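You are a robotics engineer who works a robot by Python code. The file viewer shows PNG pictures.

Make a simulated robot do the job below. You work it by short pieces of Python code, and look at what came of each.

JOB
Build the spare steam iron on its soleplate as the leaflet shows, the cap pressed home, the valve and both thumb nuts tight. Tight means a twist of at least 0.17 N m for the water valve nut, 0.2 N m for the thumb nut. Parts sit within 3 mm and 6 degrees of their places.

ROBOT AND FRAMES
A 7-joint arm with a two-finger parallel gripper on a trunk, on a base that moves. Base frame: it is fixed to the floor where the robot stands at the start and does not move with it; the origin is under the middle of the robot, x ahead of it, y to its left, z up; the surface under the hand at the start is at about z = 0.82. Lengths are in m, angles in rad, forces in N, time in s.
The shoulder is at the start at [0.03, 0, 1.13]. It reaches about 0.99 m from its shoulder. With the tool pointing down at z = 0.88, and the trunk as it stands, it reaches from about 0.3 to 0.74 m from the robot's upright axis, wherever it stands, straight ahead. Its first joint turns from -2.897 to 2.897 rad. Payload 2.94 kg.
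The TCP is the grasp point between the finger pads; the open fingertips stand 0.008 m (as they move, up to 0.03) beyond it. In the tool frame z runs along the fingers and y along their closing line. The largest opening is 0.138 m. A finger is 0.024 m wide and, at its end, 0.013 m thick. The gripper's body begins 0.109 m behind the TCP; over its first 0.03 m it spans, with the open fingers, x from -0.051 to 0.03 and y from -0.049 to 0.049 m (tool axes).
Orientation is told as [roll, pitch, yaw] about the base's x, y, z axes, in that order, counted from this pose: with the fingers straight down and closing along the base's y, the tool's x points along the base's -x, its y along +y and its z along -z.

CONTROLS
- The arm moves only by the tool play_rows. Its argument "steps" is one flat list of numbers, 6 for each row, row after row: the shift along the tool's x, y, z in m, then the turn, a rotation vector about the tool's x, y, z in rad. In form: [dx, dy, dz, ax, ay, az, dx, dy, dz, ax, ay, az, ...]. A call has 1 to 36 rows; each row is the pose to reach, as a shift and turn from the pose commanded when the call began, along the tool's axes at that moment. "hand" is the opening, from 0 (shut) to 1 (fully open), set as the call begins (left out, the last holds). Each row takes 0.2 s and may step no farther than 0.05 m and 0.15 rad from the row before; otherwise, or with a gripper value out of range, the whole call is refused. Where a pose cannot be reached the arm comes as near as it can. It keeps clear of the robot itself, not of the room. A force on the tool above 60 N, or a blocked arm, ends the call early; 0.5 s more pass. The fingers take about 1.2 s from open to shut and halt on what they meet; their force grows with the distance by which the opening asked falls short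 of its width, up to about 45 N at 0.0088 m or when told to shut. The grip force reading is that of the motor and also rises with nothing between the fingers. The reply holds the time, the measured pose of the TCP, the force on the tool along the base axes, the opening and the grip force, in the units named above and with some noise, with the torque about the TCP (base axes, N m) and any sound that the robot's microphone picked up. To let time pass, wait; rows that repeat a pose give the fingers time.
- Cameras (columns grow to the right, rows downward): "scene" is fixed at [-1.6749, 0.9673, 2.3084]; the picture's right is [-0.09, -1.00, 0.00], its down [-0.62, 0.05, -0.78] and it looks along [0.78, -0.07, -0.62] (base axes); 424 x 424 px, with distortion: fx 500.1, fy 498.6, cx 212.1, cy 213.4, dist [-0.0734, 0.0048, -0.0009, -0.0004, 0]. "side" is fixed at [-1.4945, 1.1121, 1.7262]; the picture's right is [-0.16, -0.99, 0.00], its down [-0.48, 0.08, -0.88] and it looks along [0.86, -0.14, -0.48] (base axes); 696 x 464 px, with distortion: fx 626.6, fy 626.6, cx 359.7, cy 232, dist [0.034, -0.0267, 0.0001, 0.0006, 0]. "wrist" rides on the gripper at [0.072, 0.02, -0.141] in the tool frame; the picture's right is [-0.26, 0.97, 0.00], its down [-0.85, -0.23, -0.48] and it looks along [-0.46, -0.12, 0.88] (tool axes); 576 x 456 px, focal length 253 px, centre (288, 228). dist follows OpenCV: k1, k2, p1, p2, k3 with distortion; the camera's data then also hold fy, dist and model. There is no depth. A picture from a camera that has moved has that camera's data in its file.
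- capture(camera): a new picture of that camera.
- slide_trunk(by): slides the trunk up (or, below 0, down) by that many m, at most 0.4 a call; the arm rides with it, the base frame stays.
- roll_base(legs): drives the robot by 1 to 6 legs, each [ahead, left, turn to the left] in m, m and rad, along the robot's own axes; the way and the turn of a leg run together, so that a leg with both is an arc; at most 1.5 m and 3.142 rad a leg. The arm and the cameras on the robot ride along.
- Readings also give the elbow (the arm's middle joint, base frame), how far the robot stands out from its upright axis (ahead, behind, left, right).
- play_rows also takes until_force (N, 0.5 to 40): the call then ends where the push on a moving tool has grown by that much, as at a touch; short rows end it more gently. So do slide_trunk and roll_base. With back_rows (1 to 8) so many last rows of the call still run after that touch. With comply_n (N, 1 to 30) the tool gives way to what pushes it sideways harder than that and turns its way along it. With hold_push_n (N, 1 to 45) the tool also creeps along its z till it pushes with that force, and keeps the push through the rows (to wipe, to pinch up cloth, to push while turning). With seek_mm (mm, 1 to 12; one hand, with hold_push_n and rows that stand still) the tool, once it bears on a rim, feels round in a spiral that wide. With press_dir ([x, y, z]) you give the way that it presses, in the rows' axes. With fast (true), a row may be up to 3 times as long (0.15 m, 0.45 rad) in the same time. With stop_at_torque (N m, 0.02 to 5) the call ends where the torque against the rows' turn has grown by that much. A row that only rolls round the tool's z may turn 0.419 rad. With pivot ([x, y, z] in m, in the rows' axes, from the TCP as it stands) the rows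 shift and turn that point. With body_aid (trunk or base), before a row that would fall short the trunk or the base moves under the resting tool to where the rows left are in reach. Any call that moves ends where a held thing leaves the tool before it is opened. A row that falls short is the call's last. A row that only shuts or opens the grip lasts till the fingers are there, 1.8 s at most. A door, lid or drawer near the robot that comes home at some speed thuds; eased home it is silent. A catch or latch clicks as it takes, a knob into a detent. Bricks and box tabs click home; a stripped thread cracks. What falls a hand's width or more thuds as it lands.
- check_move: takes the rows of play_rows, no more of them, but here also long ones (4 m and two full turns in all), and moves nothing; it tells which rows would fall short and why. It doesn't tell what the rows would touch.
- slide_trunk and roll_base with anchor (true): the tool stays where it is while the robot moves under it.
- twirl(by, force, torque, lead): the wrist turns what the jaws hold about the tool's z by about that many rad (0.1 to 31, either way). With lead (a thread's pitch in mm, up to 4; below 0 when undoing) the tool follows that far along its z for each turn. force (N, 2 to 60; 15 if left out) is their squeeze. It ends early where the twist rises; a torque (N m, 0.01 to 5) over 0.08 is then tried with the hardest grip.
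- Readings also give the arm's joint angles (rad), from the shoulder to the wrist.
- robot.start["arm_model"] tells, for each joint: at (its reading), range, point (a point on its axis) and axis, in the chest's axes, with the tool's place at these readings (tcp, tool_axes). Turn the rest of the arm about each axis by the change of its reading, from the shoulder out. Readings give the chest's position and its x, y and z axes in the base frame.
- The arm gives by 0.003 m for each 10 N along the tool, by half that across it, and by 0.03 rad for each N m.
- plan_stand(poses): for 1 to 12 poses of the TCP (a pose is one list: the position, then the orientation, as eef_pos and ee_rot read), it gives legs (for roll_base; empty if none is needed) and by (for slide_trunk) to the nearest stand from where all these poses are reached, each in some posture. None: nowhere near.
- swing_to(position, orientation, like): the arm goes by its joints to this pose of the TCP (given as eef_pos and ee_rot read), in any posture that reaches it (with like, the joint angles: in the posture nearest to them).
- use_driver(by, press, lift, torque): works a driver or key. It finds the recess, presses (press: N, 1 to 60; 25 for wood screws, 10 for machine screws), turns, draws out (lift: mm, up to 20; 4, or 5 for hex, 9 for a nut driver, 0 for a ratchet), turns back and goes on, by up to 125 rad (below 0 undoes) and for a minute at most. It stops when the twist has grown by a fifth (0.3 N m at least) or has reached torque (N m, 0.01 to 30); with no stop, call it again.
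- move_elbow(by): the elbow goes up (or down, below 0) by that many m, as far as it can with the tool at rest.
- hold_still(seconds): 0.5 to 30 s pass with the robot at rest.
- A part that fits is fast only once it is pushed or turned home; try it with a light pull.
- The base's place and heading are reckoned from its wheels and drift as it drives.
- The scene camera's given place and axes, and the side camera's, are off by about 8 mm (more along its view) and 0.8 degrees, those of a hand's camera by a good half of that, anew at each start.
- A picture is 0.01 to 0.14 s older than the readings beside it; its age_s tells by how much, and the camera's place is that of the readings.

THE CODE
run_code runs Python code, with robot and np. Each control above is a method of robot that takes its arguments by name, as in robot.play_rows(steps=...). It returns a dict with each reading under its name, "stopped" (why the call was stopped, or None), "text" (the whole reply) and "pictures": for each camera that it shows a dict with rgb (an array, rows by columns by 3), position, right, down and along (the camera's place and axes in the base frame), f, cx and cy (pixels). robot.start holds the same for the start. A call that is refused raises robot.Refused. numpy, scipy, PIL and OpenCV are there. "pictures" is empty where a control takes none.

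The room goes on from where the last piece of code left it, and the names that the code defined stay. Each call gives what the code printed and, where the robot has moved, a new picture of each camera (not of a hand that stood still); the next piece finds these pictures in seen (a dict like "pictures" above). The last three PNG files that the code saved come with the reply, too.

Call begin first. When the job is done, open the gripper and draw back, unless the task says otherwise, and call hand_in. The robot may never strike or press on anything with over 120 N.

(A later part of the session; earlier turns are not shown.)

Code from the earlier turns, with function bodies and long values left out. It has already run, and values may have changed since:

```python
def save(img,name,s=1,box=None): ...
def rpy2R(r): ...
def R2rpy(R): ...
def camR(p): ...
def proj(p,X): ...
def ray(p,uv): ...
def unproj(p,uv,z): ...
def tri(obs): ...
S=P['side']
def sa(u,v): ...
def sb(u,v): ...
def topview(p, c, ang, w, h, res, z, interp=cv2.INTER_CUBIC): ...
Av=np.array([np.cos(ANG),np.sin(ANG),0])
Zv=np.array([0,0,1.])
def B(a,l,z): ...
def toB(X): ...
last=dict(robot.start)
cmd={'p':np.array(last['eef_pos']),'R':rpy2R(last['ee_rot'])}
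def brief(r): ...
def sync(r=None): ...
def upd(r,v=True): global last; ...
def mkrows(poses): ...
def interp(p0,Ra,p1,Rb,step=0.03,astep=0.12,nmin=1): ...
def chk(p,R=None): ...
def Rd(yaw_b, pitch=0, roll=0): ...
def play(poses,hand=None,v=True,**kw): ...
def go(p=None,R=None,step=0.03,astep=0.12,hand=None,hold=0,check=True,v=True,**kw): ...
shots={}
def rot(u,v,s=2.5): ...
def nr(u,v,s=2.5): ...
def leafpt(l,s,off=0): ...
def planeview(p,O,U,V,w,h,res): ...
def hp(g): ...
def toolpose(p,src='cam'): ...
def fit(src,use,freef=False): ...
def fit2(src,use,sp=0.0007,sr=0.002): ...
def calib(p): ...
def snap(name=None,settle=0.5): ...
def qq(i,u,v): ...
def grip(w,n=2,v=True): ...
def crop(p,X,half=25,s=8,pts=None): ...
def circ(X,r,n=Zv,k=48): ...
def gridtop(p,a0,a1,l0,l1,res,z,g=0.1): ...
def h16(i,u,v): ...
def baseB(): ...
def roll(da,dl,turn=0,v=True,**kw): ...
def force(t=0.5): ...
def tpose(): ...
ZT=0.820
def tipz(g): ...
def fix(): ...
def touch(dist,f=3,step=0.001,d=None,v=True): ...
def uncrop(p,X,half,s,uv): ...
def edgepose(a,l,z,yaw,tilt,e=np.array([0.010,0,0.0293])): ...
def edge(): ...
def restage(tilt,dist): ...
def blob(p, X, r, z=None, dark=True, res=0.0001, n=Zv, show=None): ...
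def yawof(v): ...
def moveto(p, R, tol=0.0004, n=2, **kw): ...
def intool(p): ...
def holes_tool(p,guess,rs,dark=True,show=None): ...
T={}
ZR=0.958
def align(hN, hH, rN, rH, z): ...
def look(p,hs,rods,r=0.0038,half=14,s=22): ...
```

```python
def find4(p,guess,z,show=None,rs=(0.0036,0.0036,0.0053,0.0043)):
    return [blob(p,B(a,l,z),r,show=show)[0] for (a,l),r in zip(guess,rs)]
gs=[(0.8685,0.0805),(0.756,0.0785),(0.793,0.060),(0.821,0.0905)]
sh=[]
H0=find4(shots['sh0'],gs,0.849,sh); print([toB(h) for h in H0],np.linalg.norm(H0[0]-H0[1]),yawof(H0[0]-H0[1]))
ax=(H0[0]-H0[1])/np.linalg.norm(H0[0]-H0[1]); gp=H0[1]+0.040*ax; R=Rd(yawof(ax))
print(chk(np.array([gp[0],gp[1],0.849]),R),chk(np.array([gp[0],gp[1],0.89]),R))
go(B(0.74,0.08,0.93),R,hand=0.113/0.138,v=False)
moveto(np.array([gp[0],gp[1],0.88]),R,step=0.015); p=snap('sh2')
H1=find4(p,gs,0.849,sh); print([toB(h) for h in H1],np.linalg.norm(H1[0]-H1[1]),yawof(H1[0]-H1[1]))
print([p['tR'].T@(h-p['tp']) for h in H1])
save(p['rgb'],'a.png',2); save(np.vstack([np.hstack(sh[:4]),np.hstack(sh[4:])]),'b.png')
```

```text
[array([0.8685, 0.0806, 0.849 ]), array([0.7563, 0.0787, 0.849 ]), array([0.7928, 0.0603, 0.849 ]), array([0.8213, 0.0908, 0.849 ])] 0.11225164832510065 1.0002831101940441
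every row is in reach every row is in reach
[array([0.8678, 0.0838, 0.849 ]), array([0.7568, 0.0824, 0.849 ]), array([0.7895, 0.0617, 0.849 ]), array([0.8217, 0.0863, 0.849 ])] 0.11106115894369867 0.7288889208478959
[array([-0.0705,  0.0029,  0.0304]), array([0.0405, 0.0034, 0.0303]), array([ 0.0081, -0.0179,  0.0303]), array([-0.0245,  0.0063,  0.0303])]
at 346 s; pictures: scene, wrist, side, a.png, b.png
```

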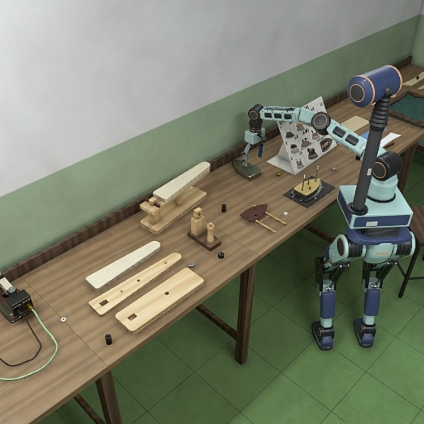

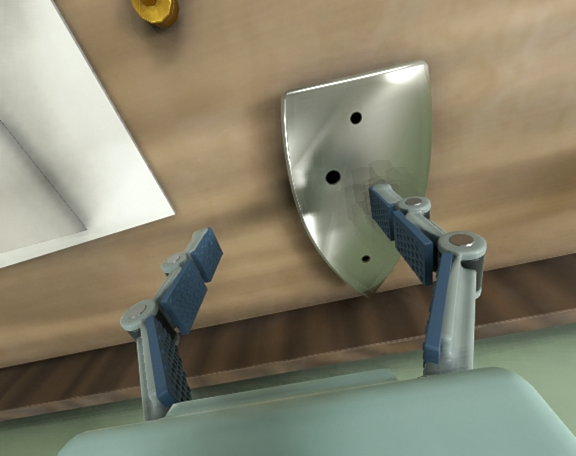

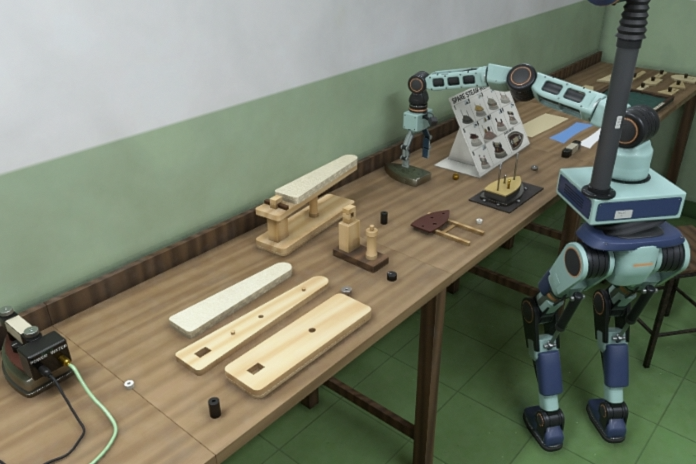

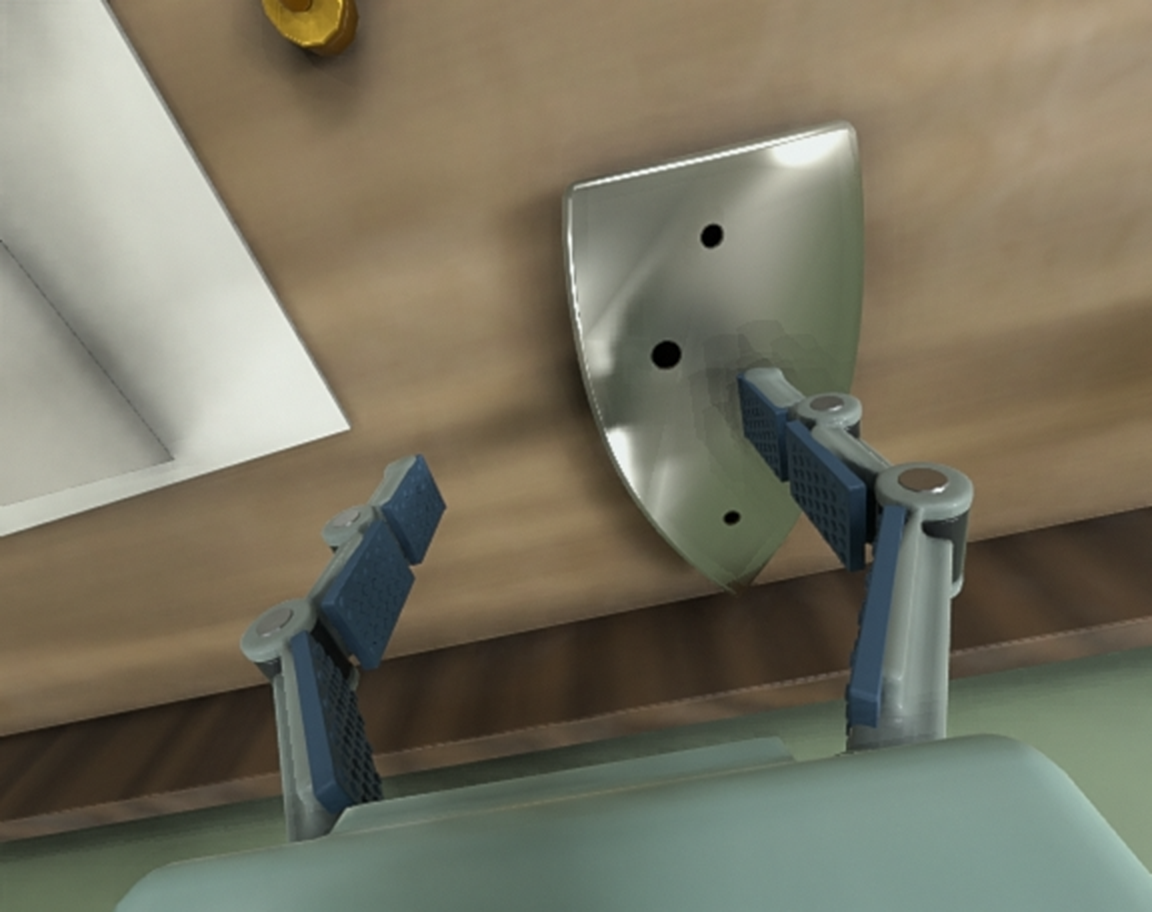

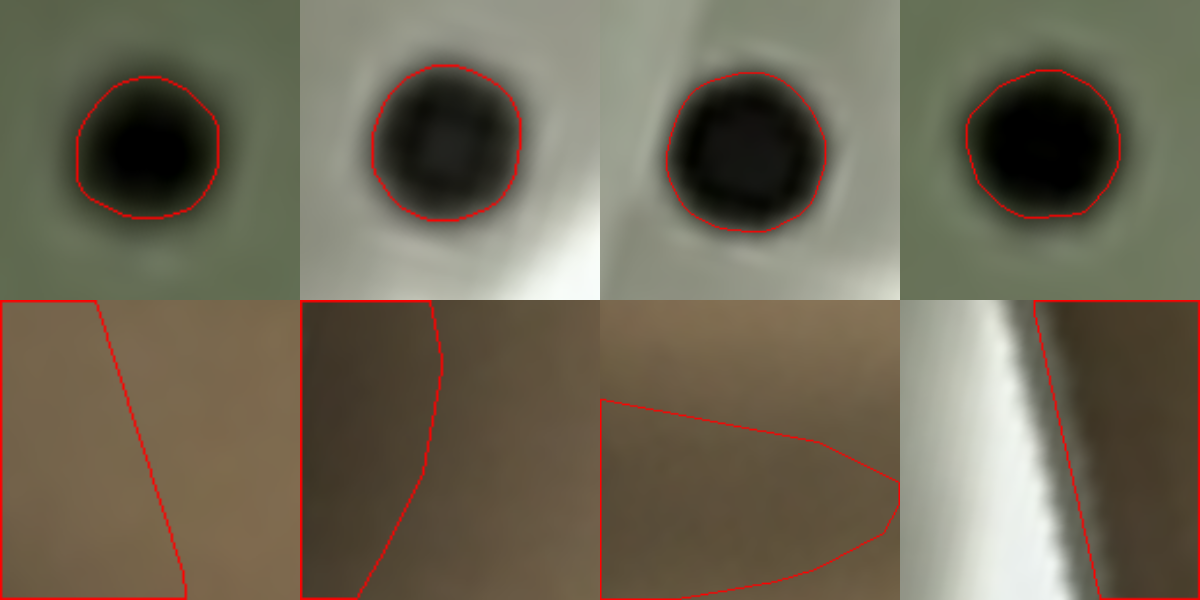

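```python
print(last['text'])
save(np.hstack([gridtop(shots[k],0.60,0.96,-0.08,0.24,0.0005,0.821,0.04) for k in ('sh0','sh1','sh2')]),'a.png')
ps=robot.capture(camera='side')['pictures']['side']
save(np.vstack([S['rgb'][60:230,360:640],ps['rgb'][60:230,360:640]]),'b.png',4)
```

```text
time: 345.9
eef_pos: [0.5597, 0.5739, 0.8807]
ee_rot: [0.0, -0.003, 0.717]
wrist_force: [-0.1, -1.2, 0.1]
mean force: [0.25, 0.03, -0.14]
moment: [0.01, -0.01, -0.01]
finger_gap: 0.113
grip_force: 0.0
joint angles: [-0.595, 1.337, 0.768, 0.579, -0.761, 1.379, 0.279]
elbow: [0.3497, 0.2937, 1.1967]
trunk travel left (down, up): [-0.356, 0.097]
robot x, y, heading: [0.0365, 0.0747, 0.005]
stands out: [0.579, 0.283, 0.563, 0.283]
chest position: [0.0393, 0.0742, 1.1348]
chest axes: [[1.0, 0.0016, 0.0], [-0.0016, 1.0, 0.0], [0.0, 0.0, 1.0]]
at 346 s; pictures: a.png, b.png
```

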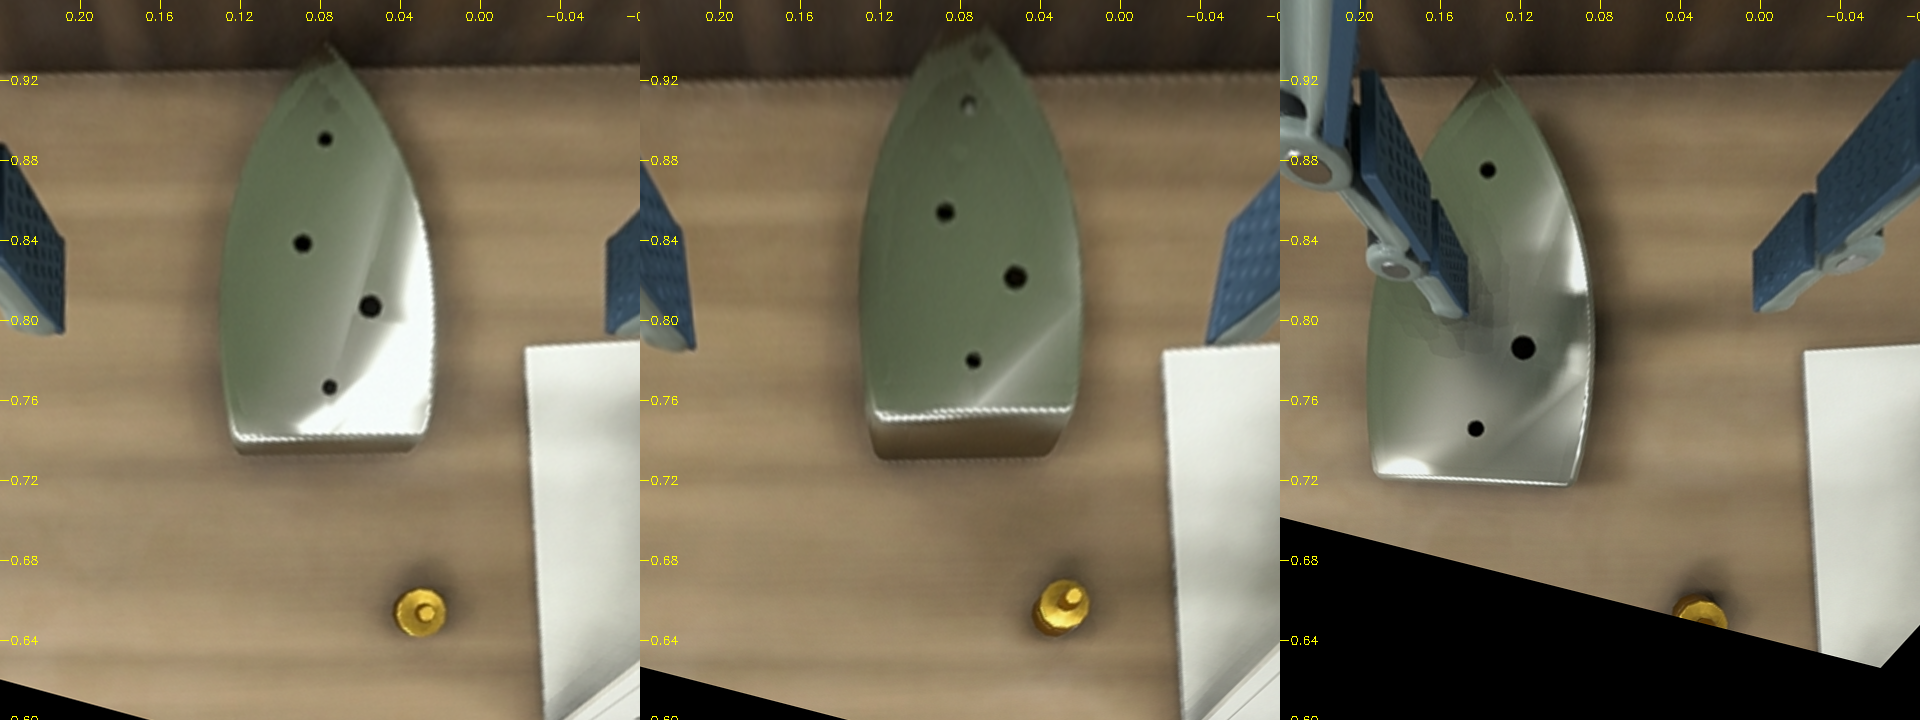

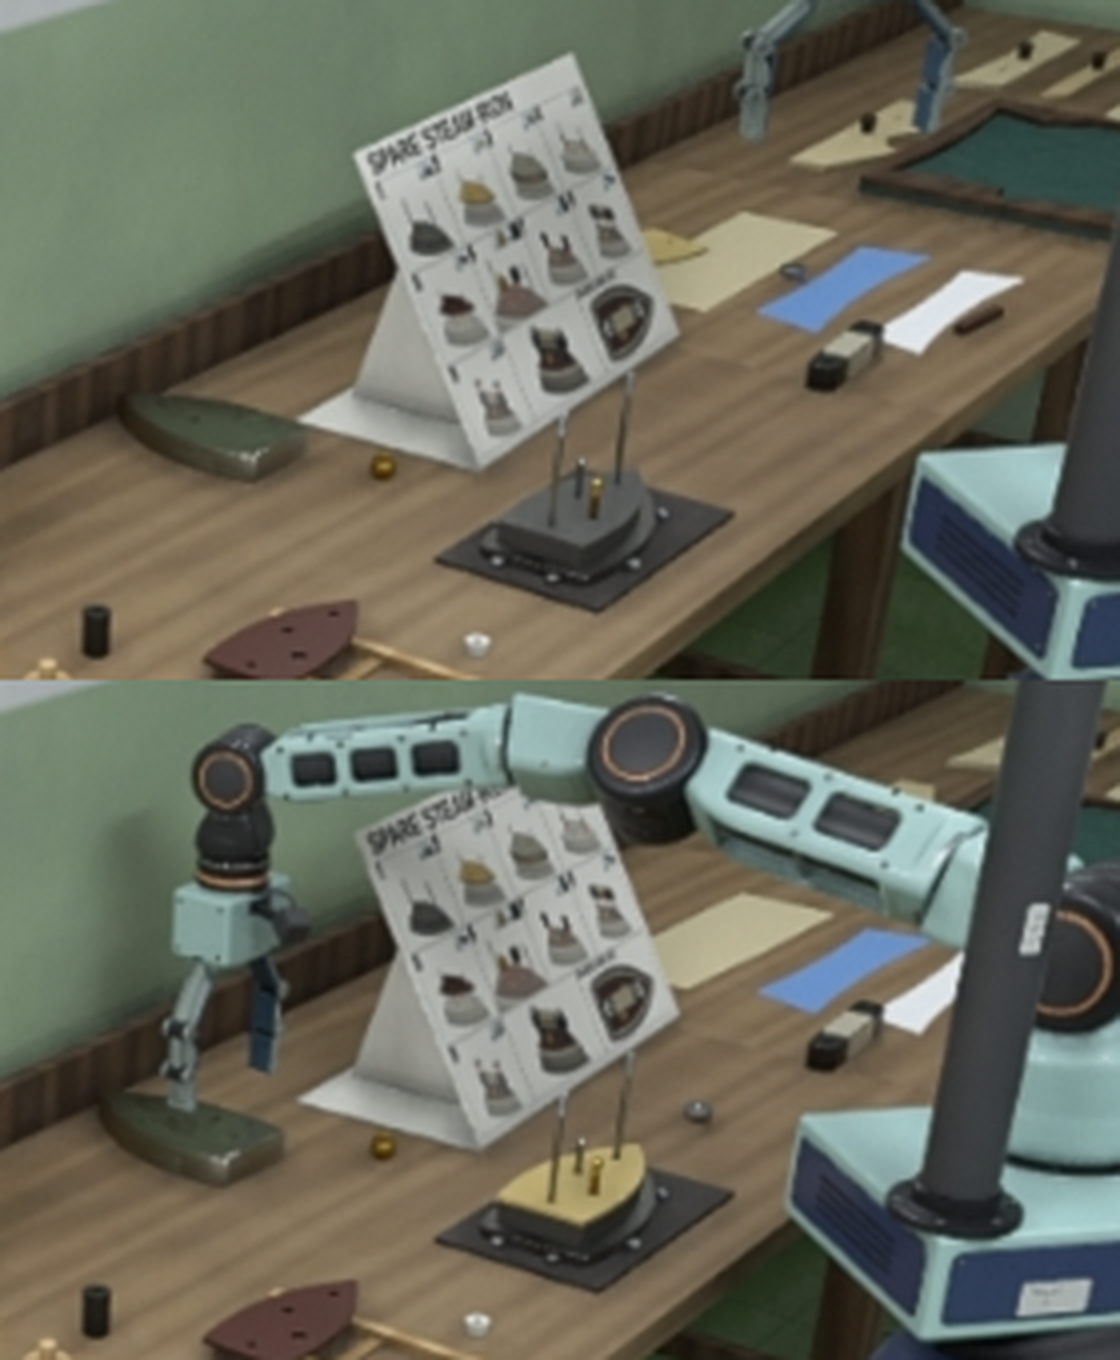

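```python
LOG=[]
KN=('time','eef_pos','ee_rot','wrist_force','moment','finger_gap','grip_force','joint angles','elbow','trunk travel','robot x','stands out','chest ','mean force','joints allow','stopped in row')
def upd(r,v=True):
    global last
    last=r; LOG.append(r['text'])
    if v: brief(r)
    else:
        for ln in r['text'].split('\n'):
            if not ln.startswith(KN): print('   !',r['time'],ln)
    return r
go(cmd['p']+0.04*Zv-0.02*Av,step=0.01,v=False); go(B(0.775,0.135,0.92),step=0.015,v=False); snap('sh3'); force(2.0); snap('sh4')
save(np.hstack([gridtop(shots[k],0.68,0.95,0.02,0.26,0.0003,0.848,0.02) for k in ('sh3','sh4')]),'b.png')
```

```text
at 352 s; pictures: scene, wrist, side, b.png
```

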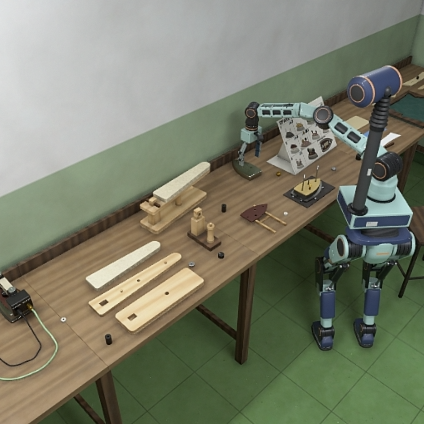

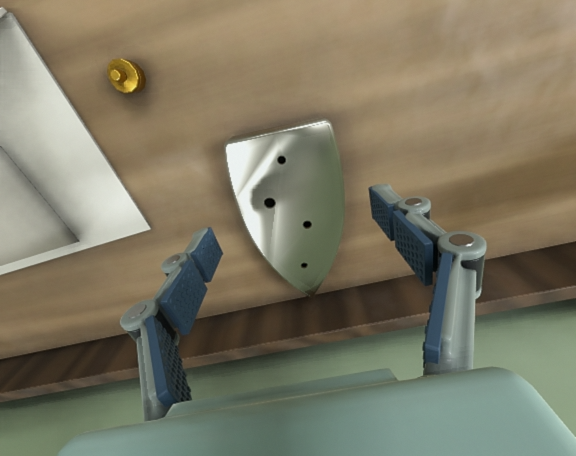

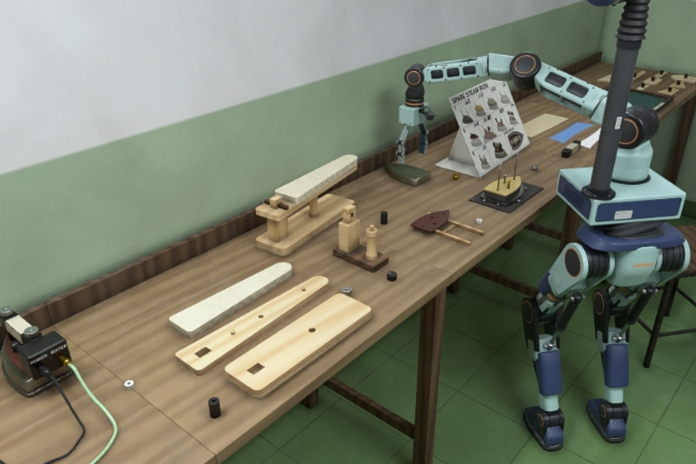

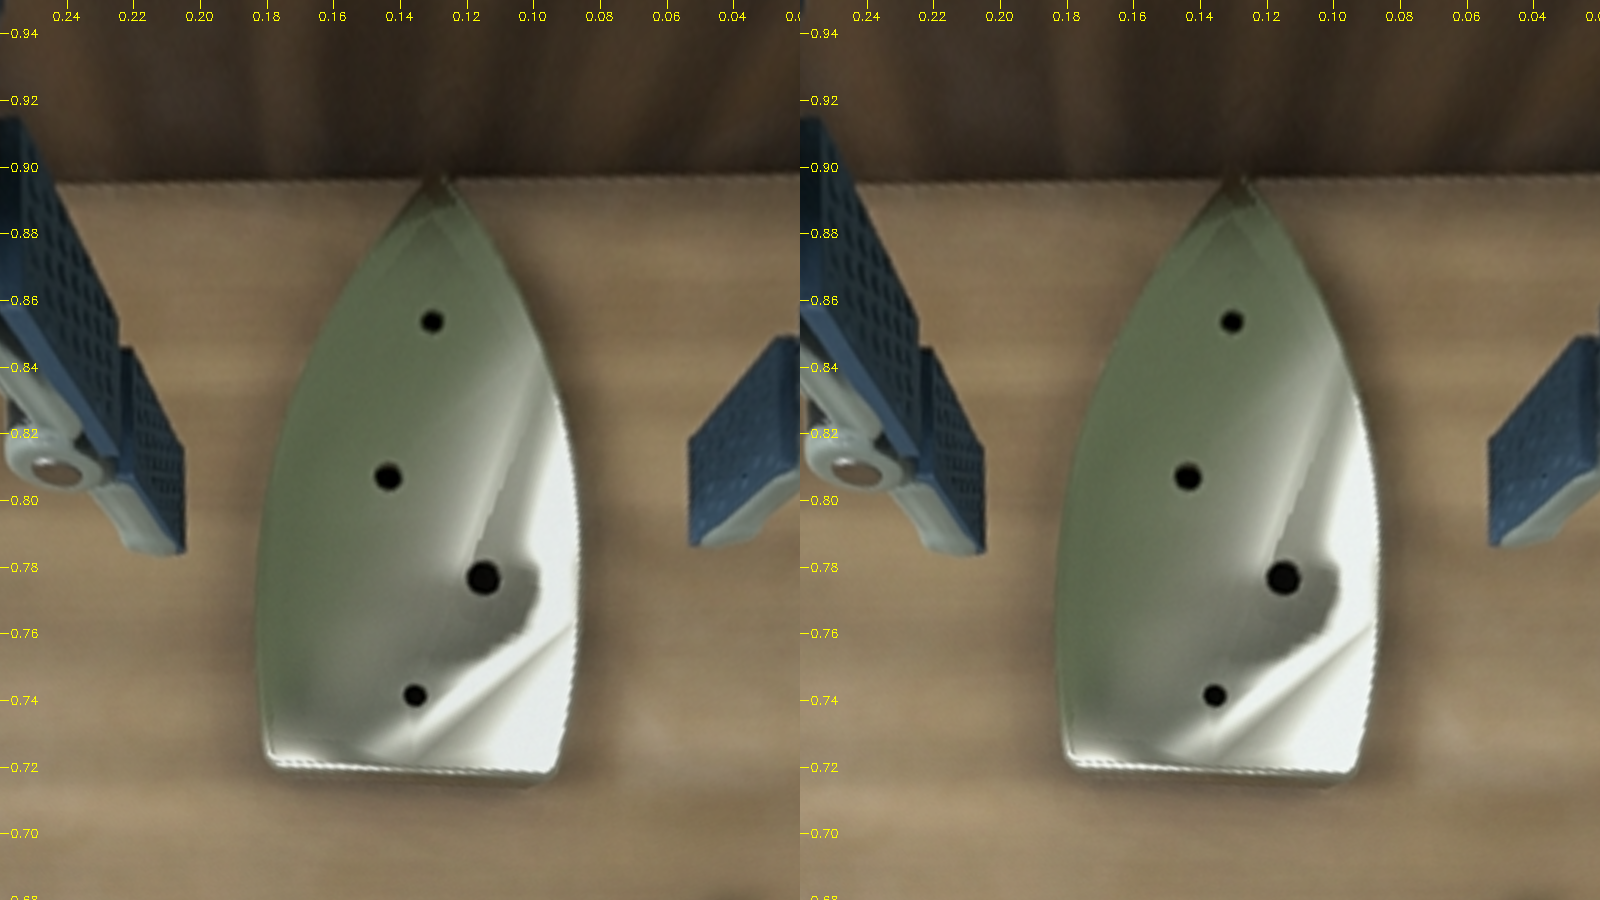

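```python
gs=[(0.8535,0.130),(0.7415,0.1355),(0.7765,0.115),(0.807,0.1435)]
sh=[]
H0=find4(shots['sh4'],gs,0.848,sh); print(np.linalg.norm(H0[0]-H0[1]),yawof(H0[0]-H0[1]))
ax=(H0[0]-H0[1])/np.linalg.norm(H0[0]-H0[1]); gp=H0[1]+0.038*ax; R=Rd(yawof(ax))
moveto(np.array([gp[0],gp[1],0.878]),R,step=0.01); p=snap('sh5')
H1=find4(p,gs,0.848,sh); print([toB(h) for h in H1],np.linalg.norm(H1[0]-H1[1]),yawof(H1[0]-H1[1]))
print([p['tR'].T@(h-p['tp']) for h in H1])
save(np.vstack([np.hstack(sh[:4]),np.hstack(sh[4:])]),'b.png',0.6)
```

```text
0.11221866400529935 -2.6693068459218354
[array([0.8537, 0.1315, 0.848 ]), array([0.7416, 0.1368, 0.848 ]), array([0.7767, 0.116 , 0.848 ]), array([0.8071, 0.1448, 0.848 ])] 0.11229892178408182 -2.7437070498293474
[array([-0.0738,  0.0009,  0.03  ]), array([0.0384, 0.0012, 0.0297]), array([ 0.0024, -0.018 ,  0.0298]), array([-0.0266,  0.0121,  0.0298])]
at 356 s; pictures: scene, wrist, side, b.png
```

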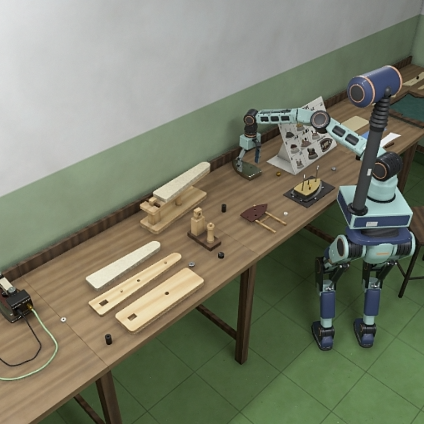

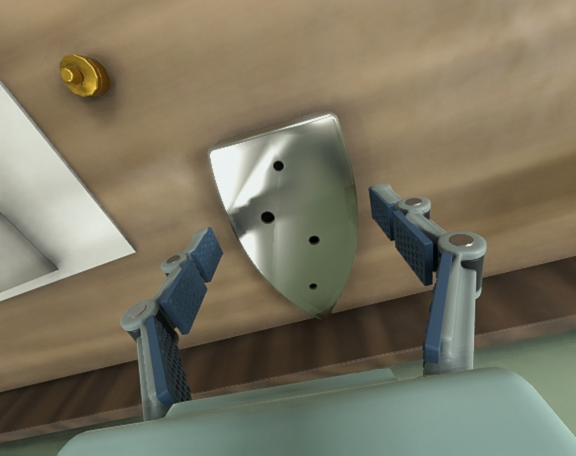

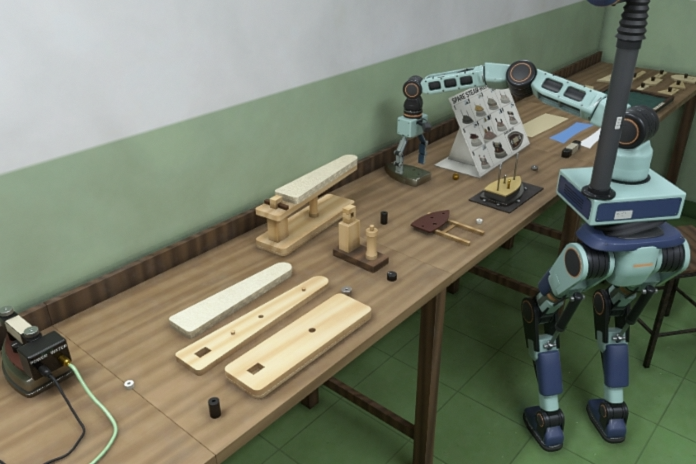

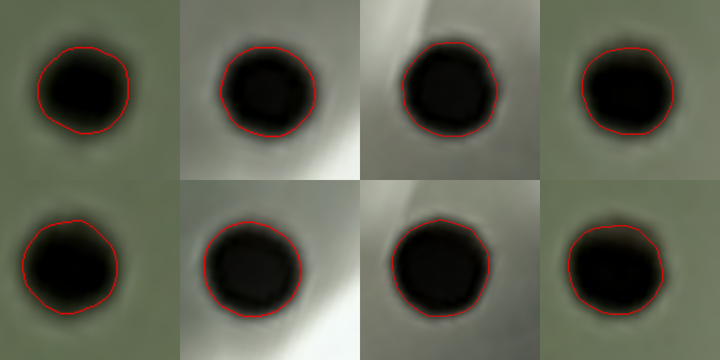

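```python
go(cmd['p']+cmd['R']@np.array([0,0.001,0]),v=False)
r=touch(0.029,f=4,step=0.003)
if not r['stopped']:
    f0=force(1.0)
    grip(0.085,n=3); snap('sh6')
    go(cmd['p']+0.012*Zv-0.003*Av,step=0.003,v=False); print('weight',force(1.0)-f0,last['moment']); p=snap('sh7')
    zt=0.001
    G=[(-0.0738,0,zt),(0.0384,0,zt),(0.0024,-0.019,zt),(-0.0266,0.011,zt)]
    for k in ('sh6','sh7'):
        hs=holes_tool(shots[k],G,[0.0036,0.0036,0.0053,0.0043]); print([h[0] for h in hs],np.linalg.norm(hs[0][0]-hs[1][0]),toB(shots[k]['tp']))
```

```text
no touch, at [0.7813 0.1335 0.848 ] F [-0.9, -0.6, 0.4] M [0.0, 0.02, -0.01] gap 0.113 []
t=360.5 B [0.7804 0.1331 0.849 ] rpy [-0.005 -0.005  0.652] F [0.1, -0.6, 0.9] M [-0.04, 0.16, 0.02] gap 0.0997 gf 44.8 stop: None
   > mean force: [-0.01, 0.09, 0.51]
   > joints allow a turn about the tool's z of: [2.618, -3.491]
weight [-0.26 -0.37 -1.4 ] [-0.03, 0.04, -0.03]
[array([-0.0741, -0.0003,  0.001 ]), array([ 0.0392, -0.0005,  0.001 ]), array([ 0.0028, -0.0197,  0.001 ]), array([-0.0264,  0.0107,  0.001 ])] 0.11327657562286934 [0.7812 0.1337 0.8486]
[array([-0.0742, -0.0004,  0.001 ]), array([ 0.0391, -0.0006,  0.001 ]), array([ 0.003 , -0.0196,  0.001 ]), array([-0.0264,  0.0107,  0.001 ])] 0.11332208475858539 [0.7774 0.1345 0.86  ]
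at 364 s; pictures: scene, wrist, side
```

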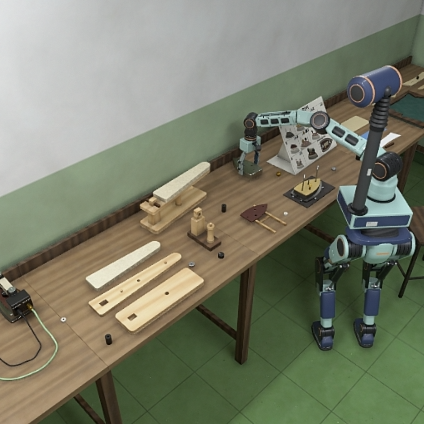

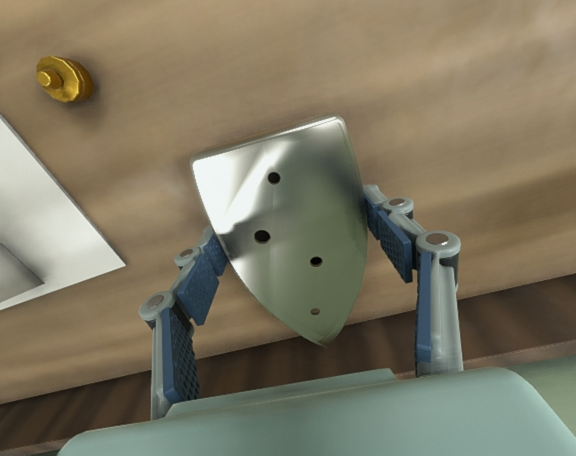

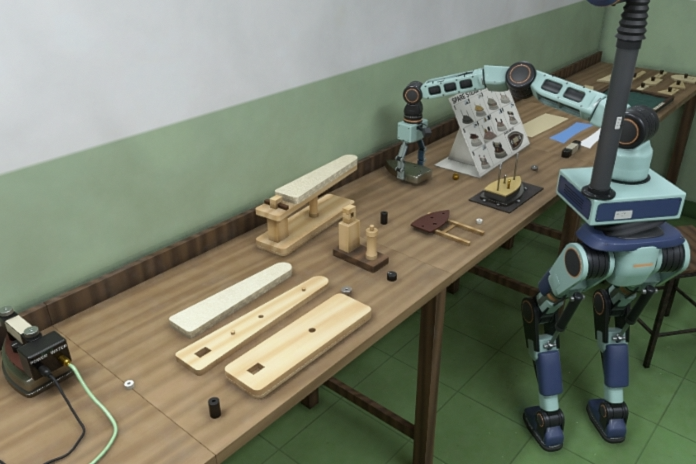

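```python
go(B(0.74,0.15,0.93),step=0.015,v=False)
go(B(0.55,0.17,1.02),Rd(-3),step=0.02,v=False)
go(B(0.47,0.12,1.02),Rd(-89.15),step=0.02,astep=0.1,v=False)
force(); fix()
ims=[]
for k,l in (('i0',0.015),('i1',-0.095),('i2',-0.080),('i3',0.005)):
    go(B(0.448,l,1.0),Rd(-89.15),step=0.015,v=False); p=snap(k)
    n='rodH' if l>-0.05 else 'rodN'
    ims.append(crop(p,T[n],20,10,[T[n]]))
save(np.hstack(ims),'b.png'); save(np.hstack([shots['i0']['rgb'],shots['i1']['rgb']]),'a.png',1.5)
```

```text
at 381 s; pictures: scene, wrist, side, b.png, a.png
```

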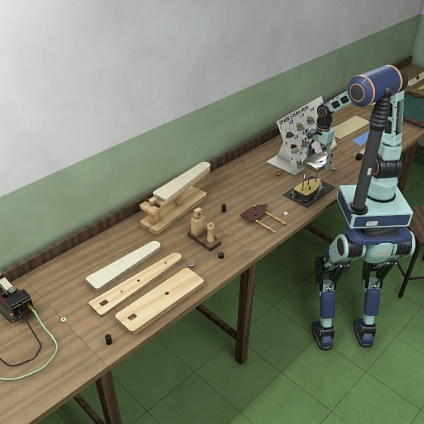

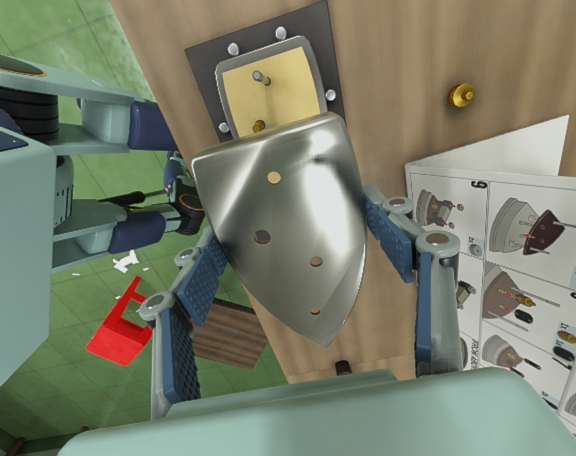

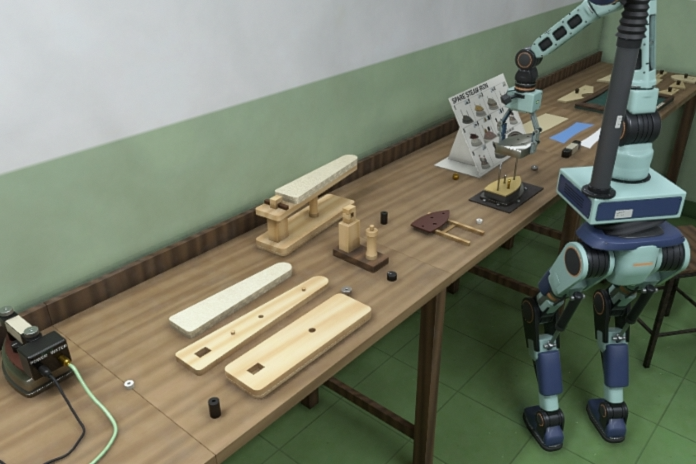

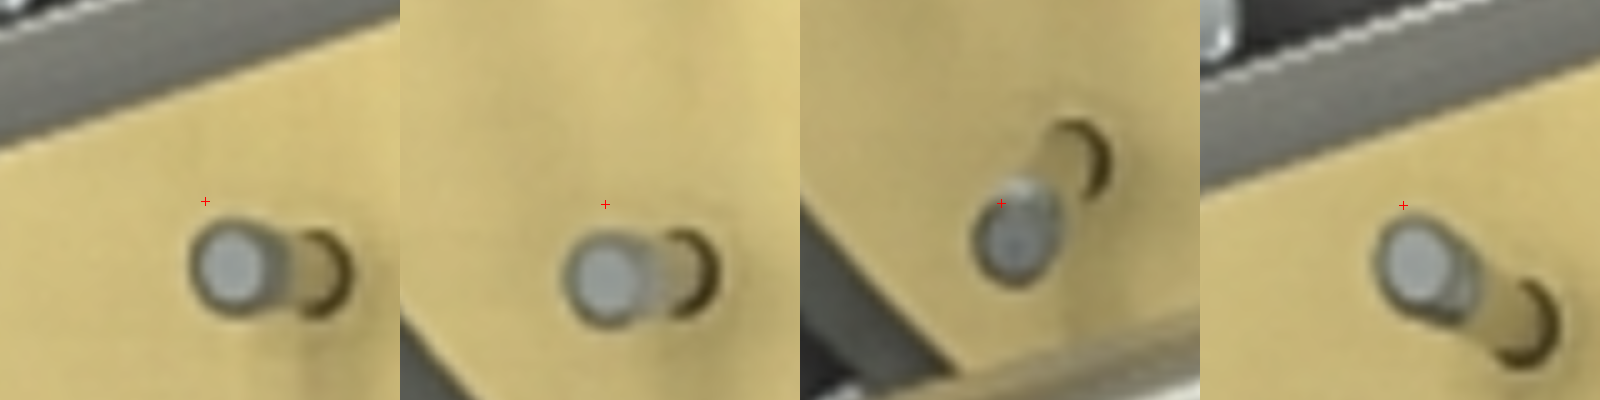

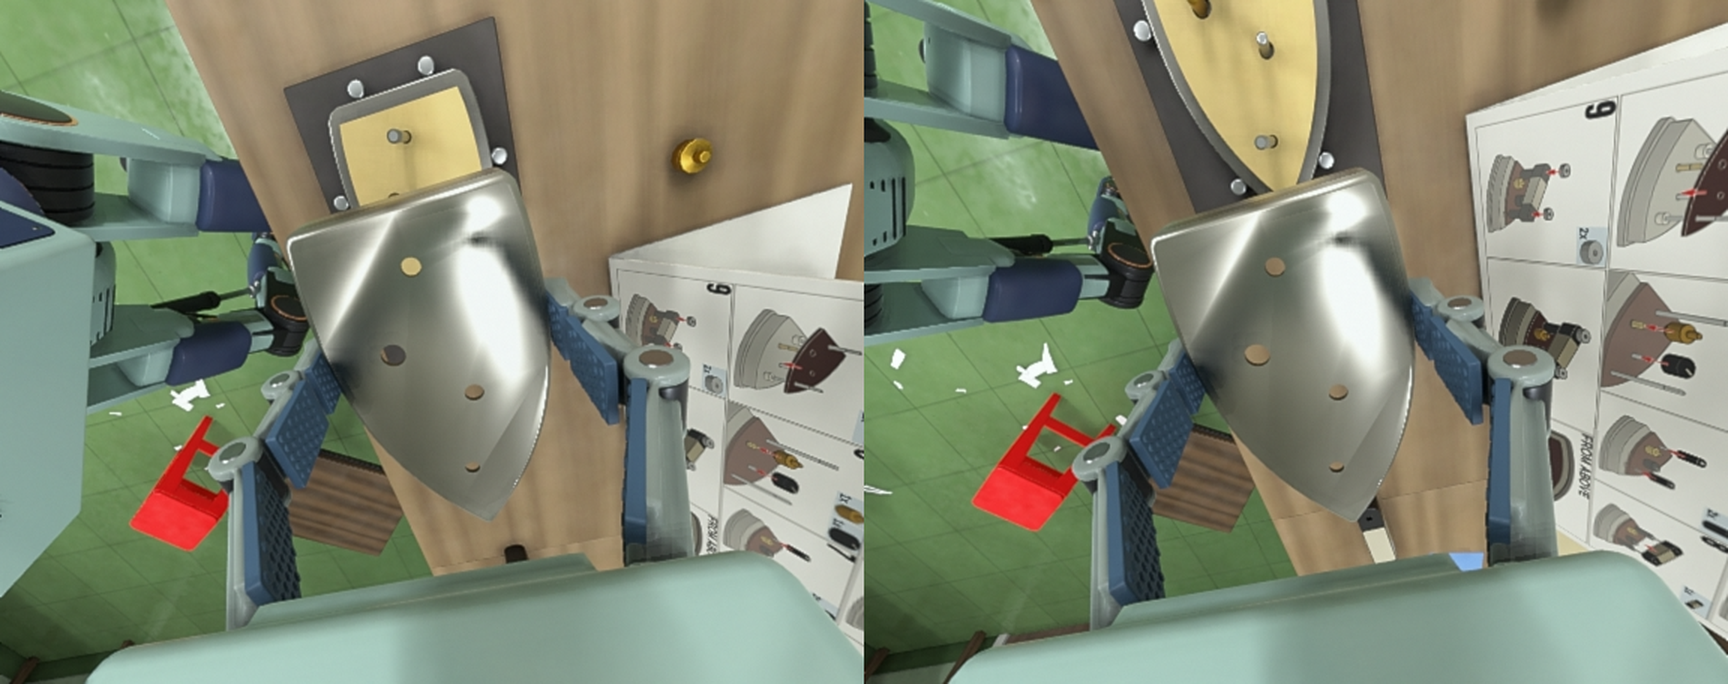

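```python
E4=[unproj(shots[k],uncrop(shots[k],T[n],20,10,uv),ZR) for k,n,uv in (('i0','rodH',(233,268)),('i1','rodN',(207,280)),('i2','rodN',(215,242)),('i3','rodH',(216,264)))]
for e in E4: print(toB(e))
rH=(E4[0]+E4[3])/2; rN=(E4[1]+E4[2])/2; print(np.linalg.norm(rN-rH),yawof(rN-rH))
zt=0.0001
hs=holes_tool(shots['sh7'],[(-0.0738,0,zt),(0.0384,0,zt)],[0.0036]*2); hN,hH=hs[0][0],hs[1][0]; print(hs)
ya=(yawof(rN-rH)-89.15)/2; ax=B(np.cos(np.radians(ya)),np.sin(np.radians(ya)),0); m=(rN+rH)/2; rN=m+ax*0.05625; rH=m-ax*0.05625
pt,R=align(hN,hH,rN,rH,ZR+0.0045)
go(np.array([pt[0],pt[1],1.0]),R,step=0.015,v=False); force(); fix()
go(pt+0.008*Zv,R,step=0.005,until_force=4,v=False); moveto(pt,R,step=0.003); p=snap('ins5'); print(toB(p['tp']),toB(pt),last['mean force'])
save(look(p,[hN,hH],[rN,rH]),'a.png')
```

```text
[0.4515 0.0995 0.958 ]
[ 0.4512 -0.0126  0.958 ]
[ 0.4526 -0.011   0.958 ]
[0.4507 0.1003 0.958 ]
0.1117282896313621 -89.60263807933549
[(array([-0.0733, -0.0002,  0.0001]), np.float64(0.007165874045723182)), (array([ 0.0393, -0.0005,  0.0001]), np.float64(0.006995040793603158))]
[0.4519 0.0594 0.9615] [0.4517 0.061  0.9626] [0.39, -0.12, -1.77]
at 388 s; pictures: scene, wrist, side, a.png
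```

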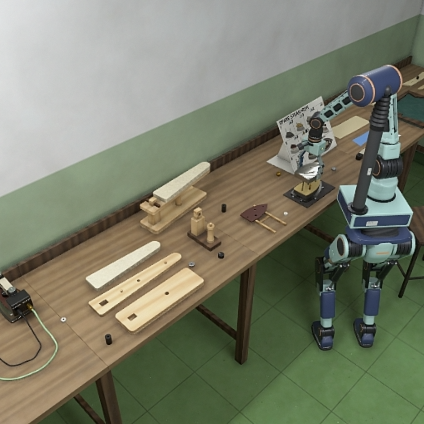

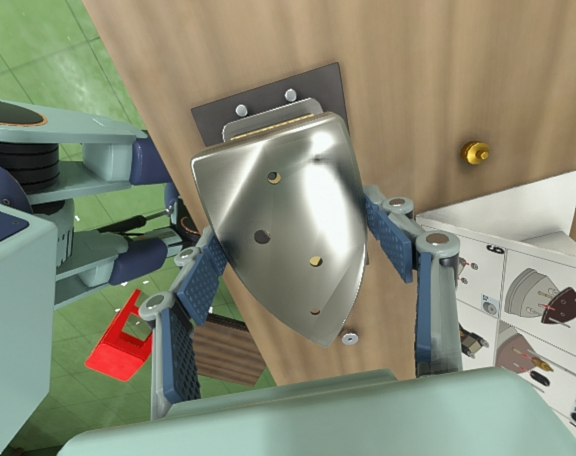

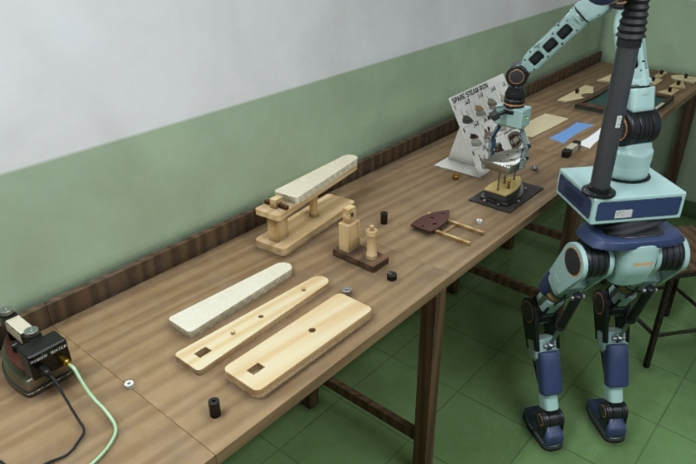

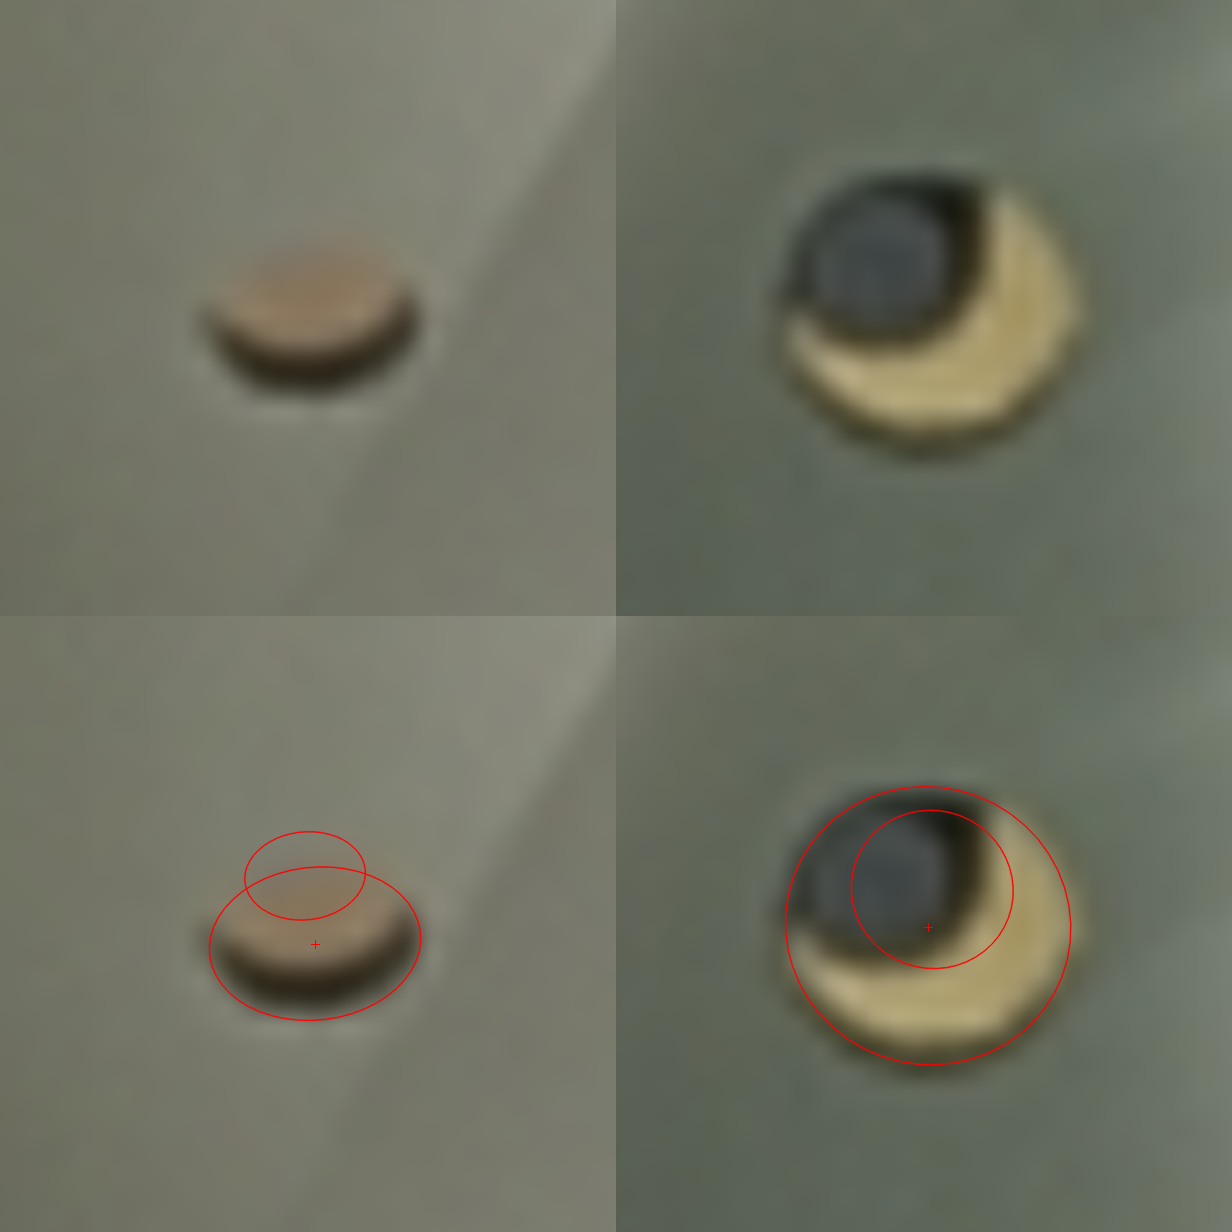

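```python
def offs(p,h,uv,z,half=14,s=22):
    X=p['tp']+p['tR']@h; Y=unproj(p,uncrop(p,X,half,s,uv),z); d=Y-X; d[2]=0; return d
d=offs(p,hH,(266,264),ZR); print(p['tR'].T@d)
go(cmd['p']+d,v=False); p=snap('ins6'); print(toB(p['tp']),last['mean force'])
save(look(p,[hN,hH],[rN,rH]),'a.png')
```

```text
[ 0.0006 -0.0012 -0.    ]
[0.4516 0.0619 0.9627] [-0.12, -0.24, -1.38]
at 389 s; pictures: scene, wrist, side, a.png
```

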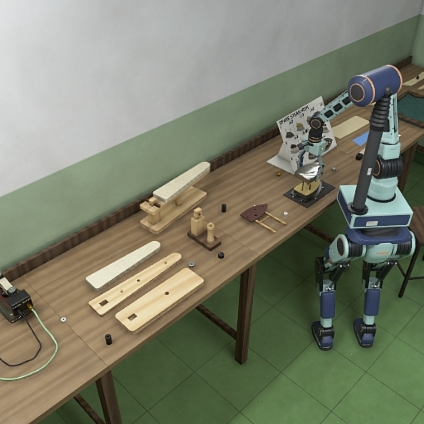

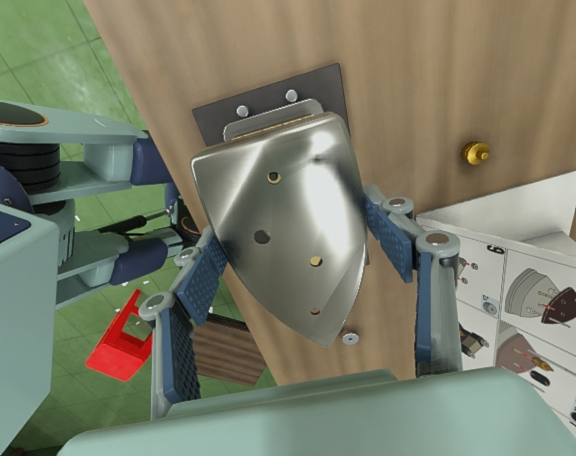

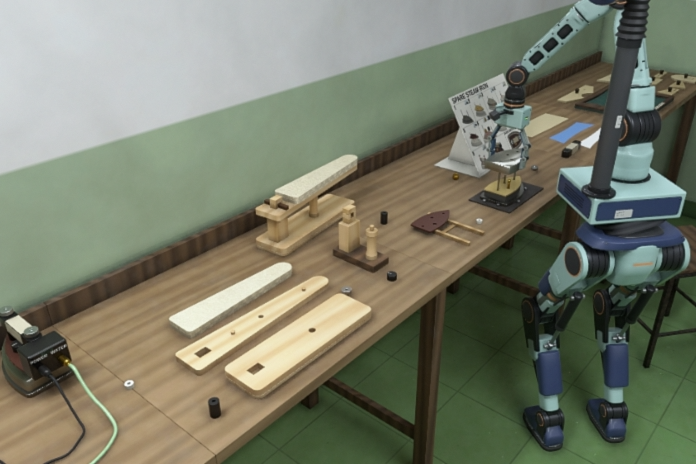

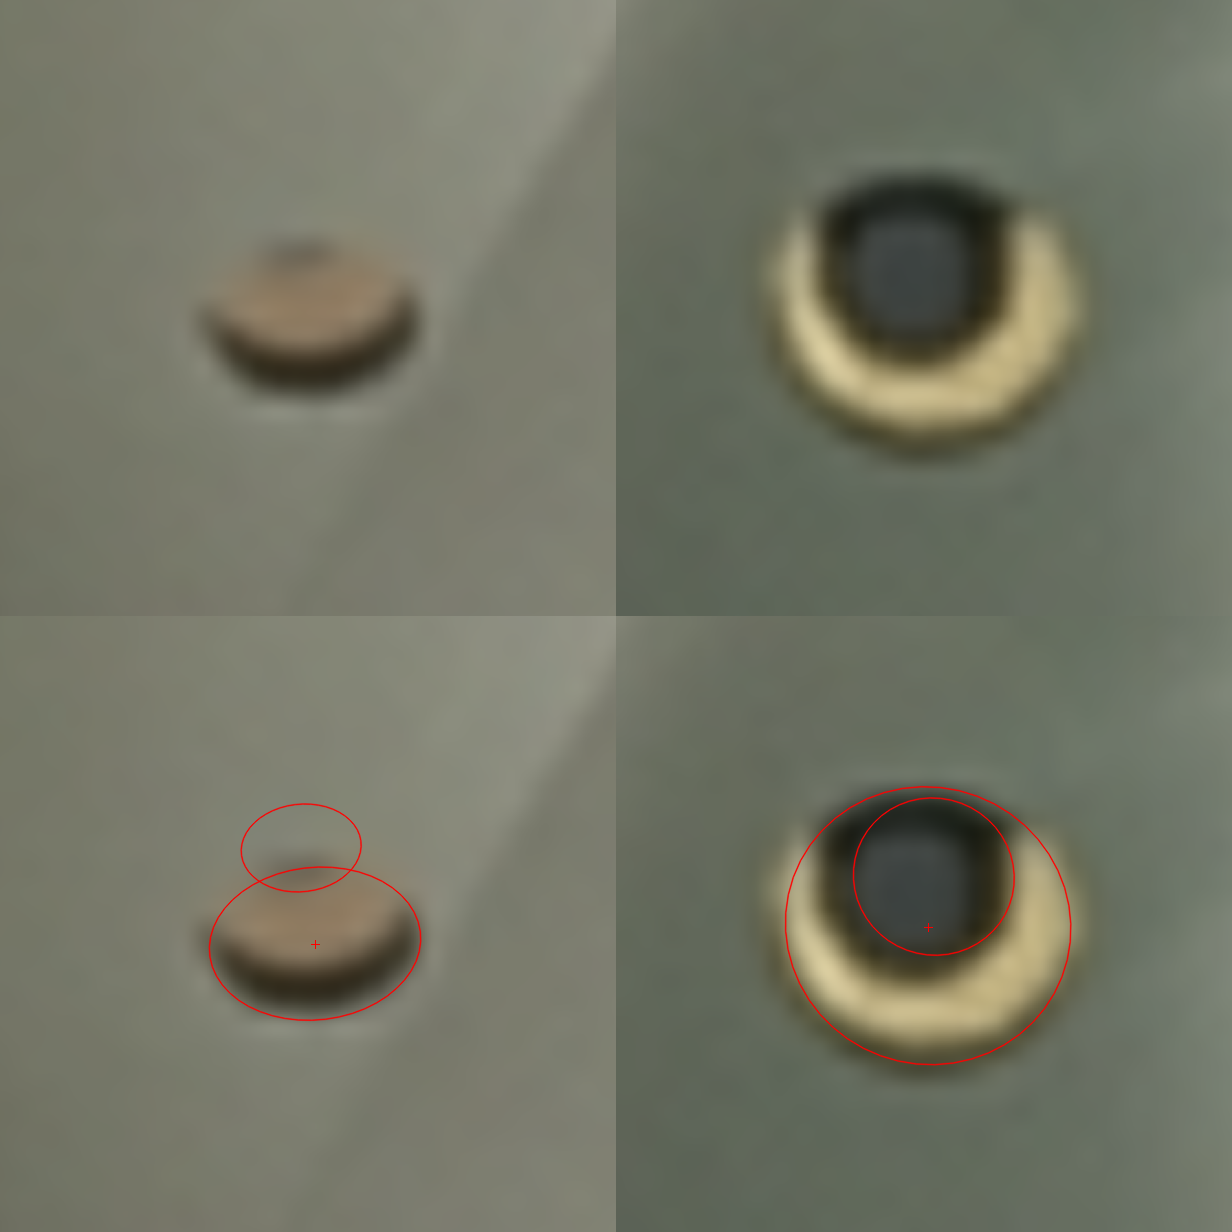

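```python
go(cmd['p']+cmd['R']@np.array([0,-0.0003,0]),v=False)
r=touch(0.012,f=3,step=0.0007); p=snap('ins7'); print(last['mean force'])
ims=[look(p,[hN,hH],[rN,rH],half=20,s=12)[:480]]
if not r['stopped']: r=touch(0.052,f=4,step=0.002)
if not r['stopped']: r=touch(0.012,f=3,step=0.0008)
if not r['stopped']: r=touch(0.018,f=4,step=0.0012)
if not r['stopped']: r=touch(0.012,f=3,step=0.0007)
p=snap('ins8'); print(last['mean force'],last['moment'])
save(ims[0],'b.png'); save(p['rgb'],'a.png',2)
```

```text
TOUCH stopped in row 8: the force on the tool  at [0.4512 0.0619 0.9578] F [-0.5, -3.6, -0.9] M [0.01, 0.0, 0.03] gap 0.0997 []
[0.46, -2.7, -1.49]
[0.42, -2.58, -1.31] [0.0, 0.01, 0.07]
at 393 s; pictures: scene, wrist, side, b.png, a.png
```

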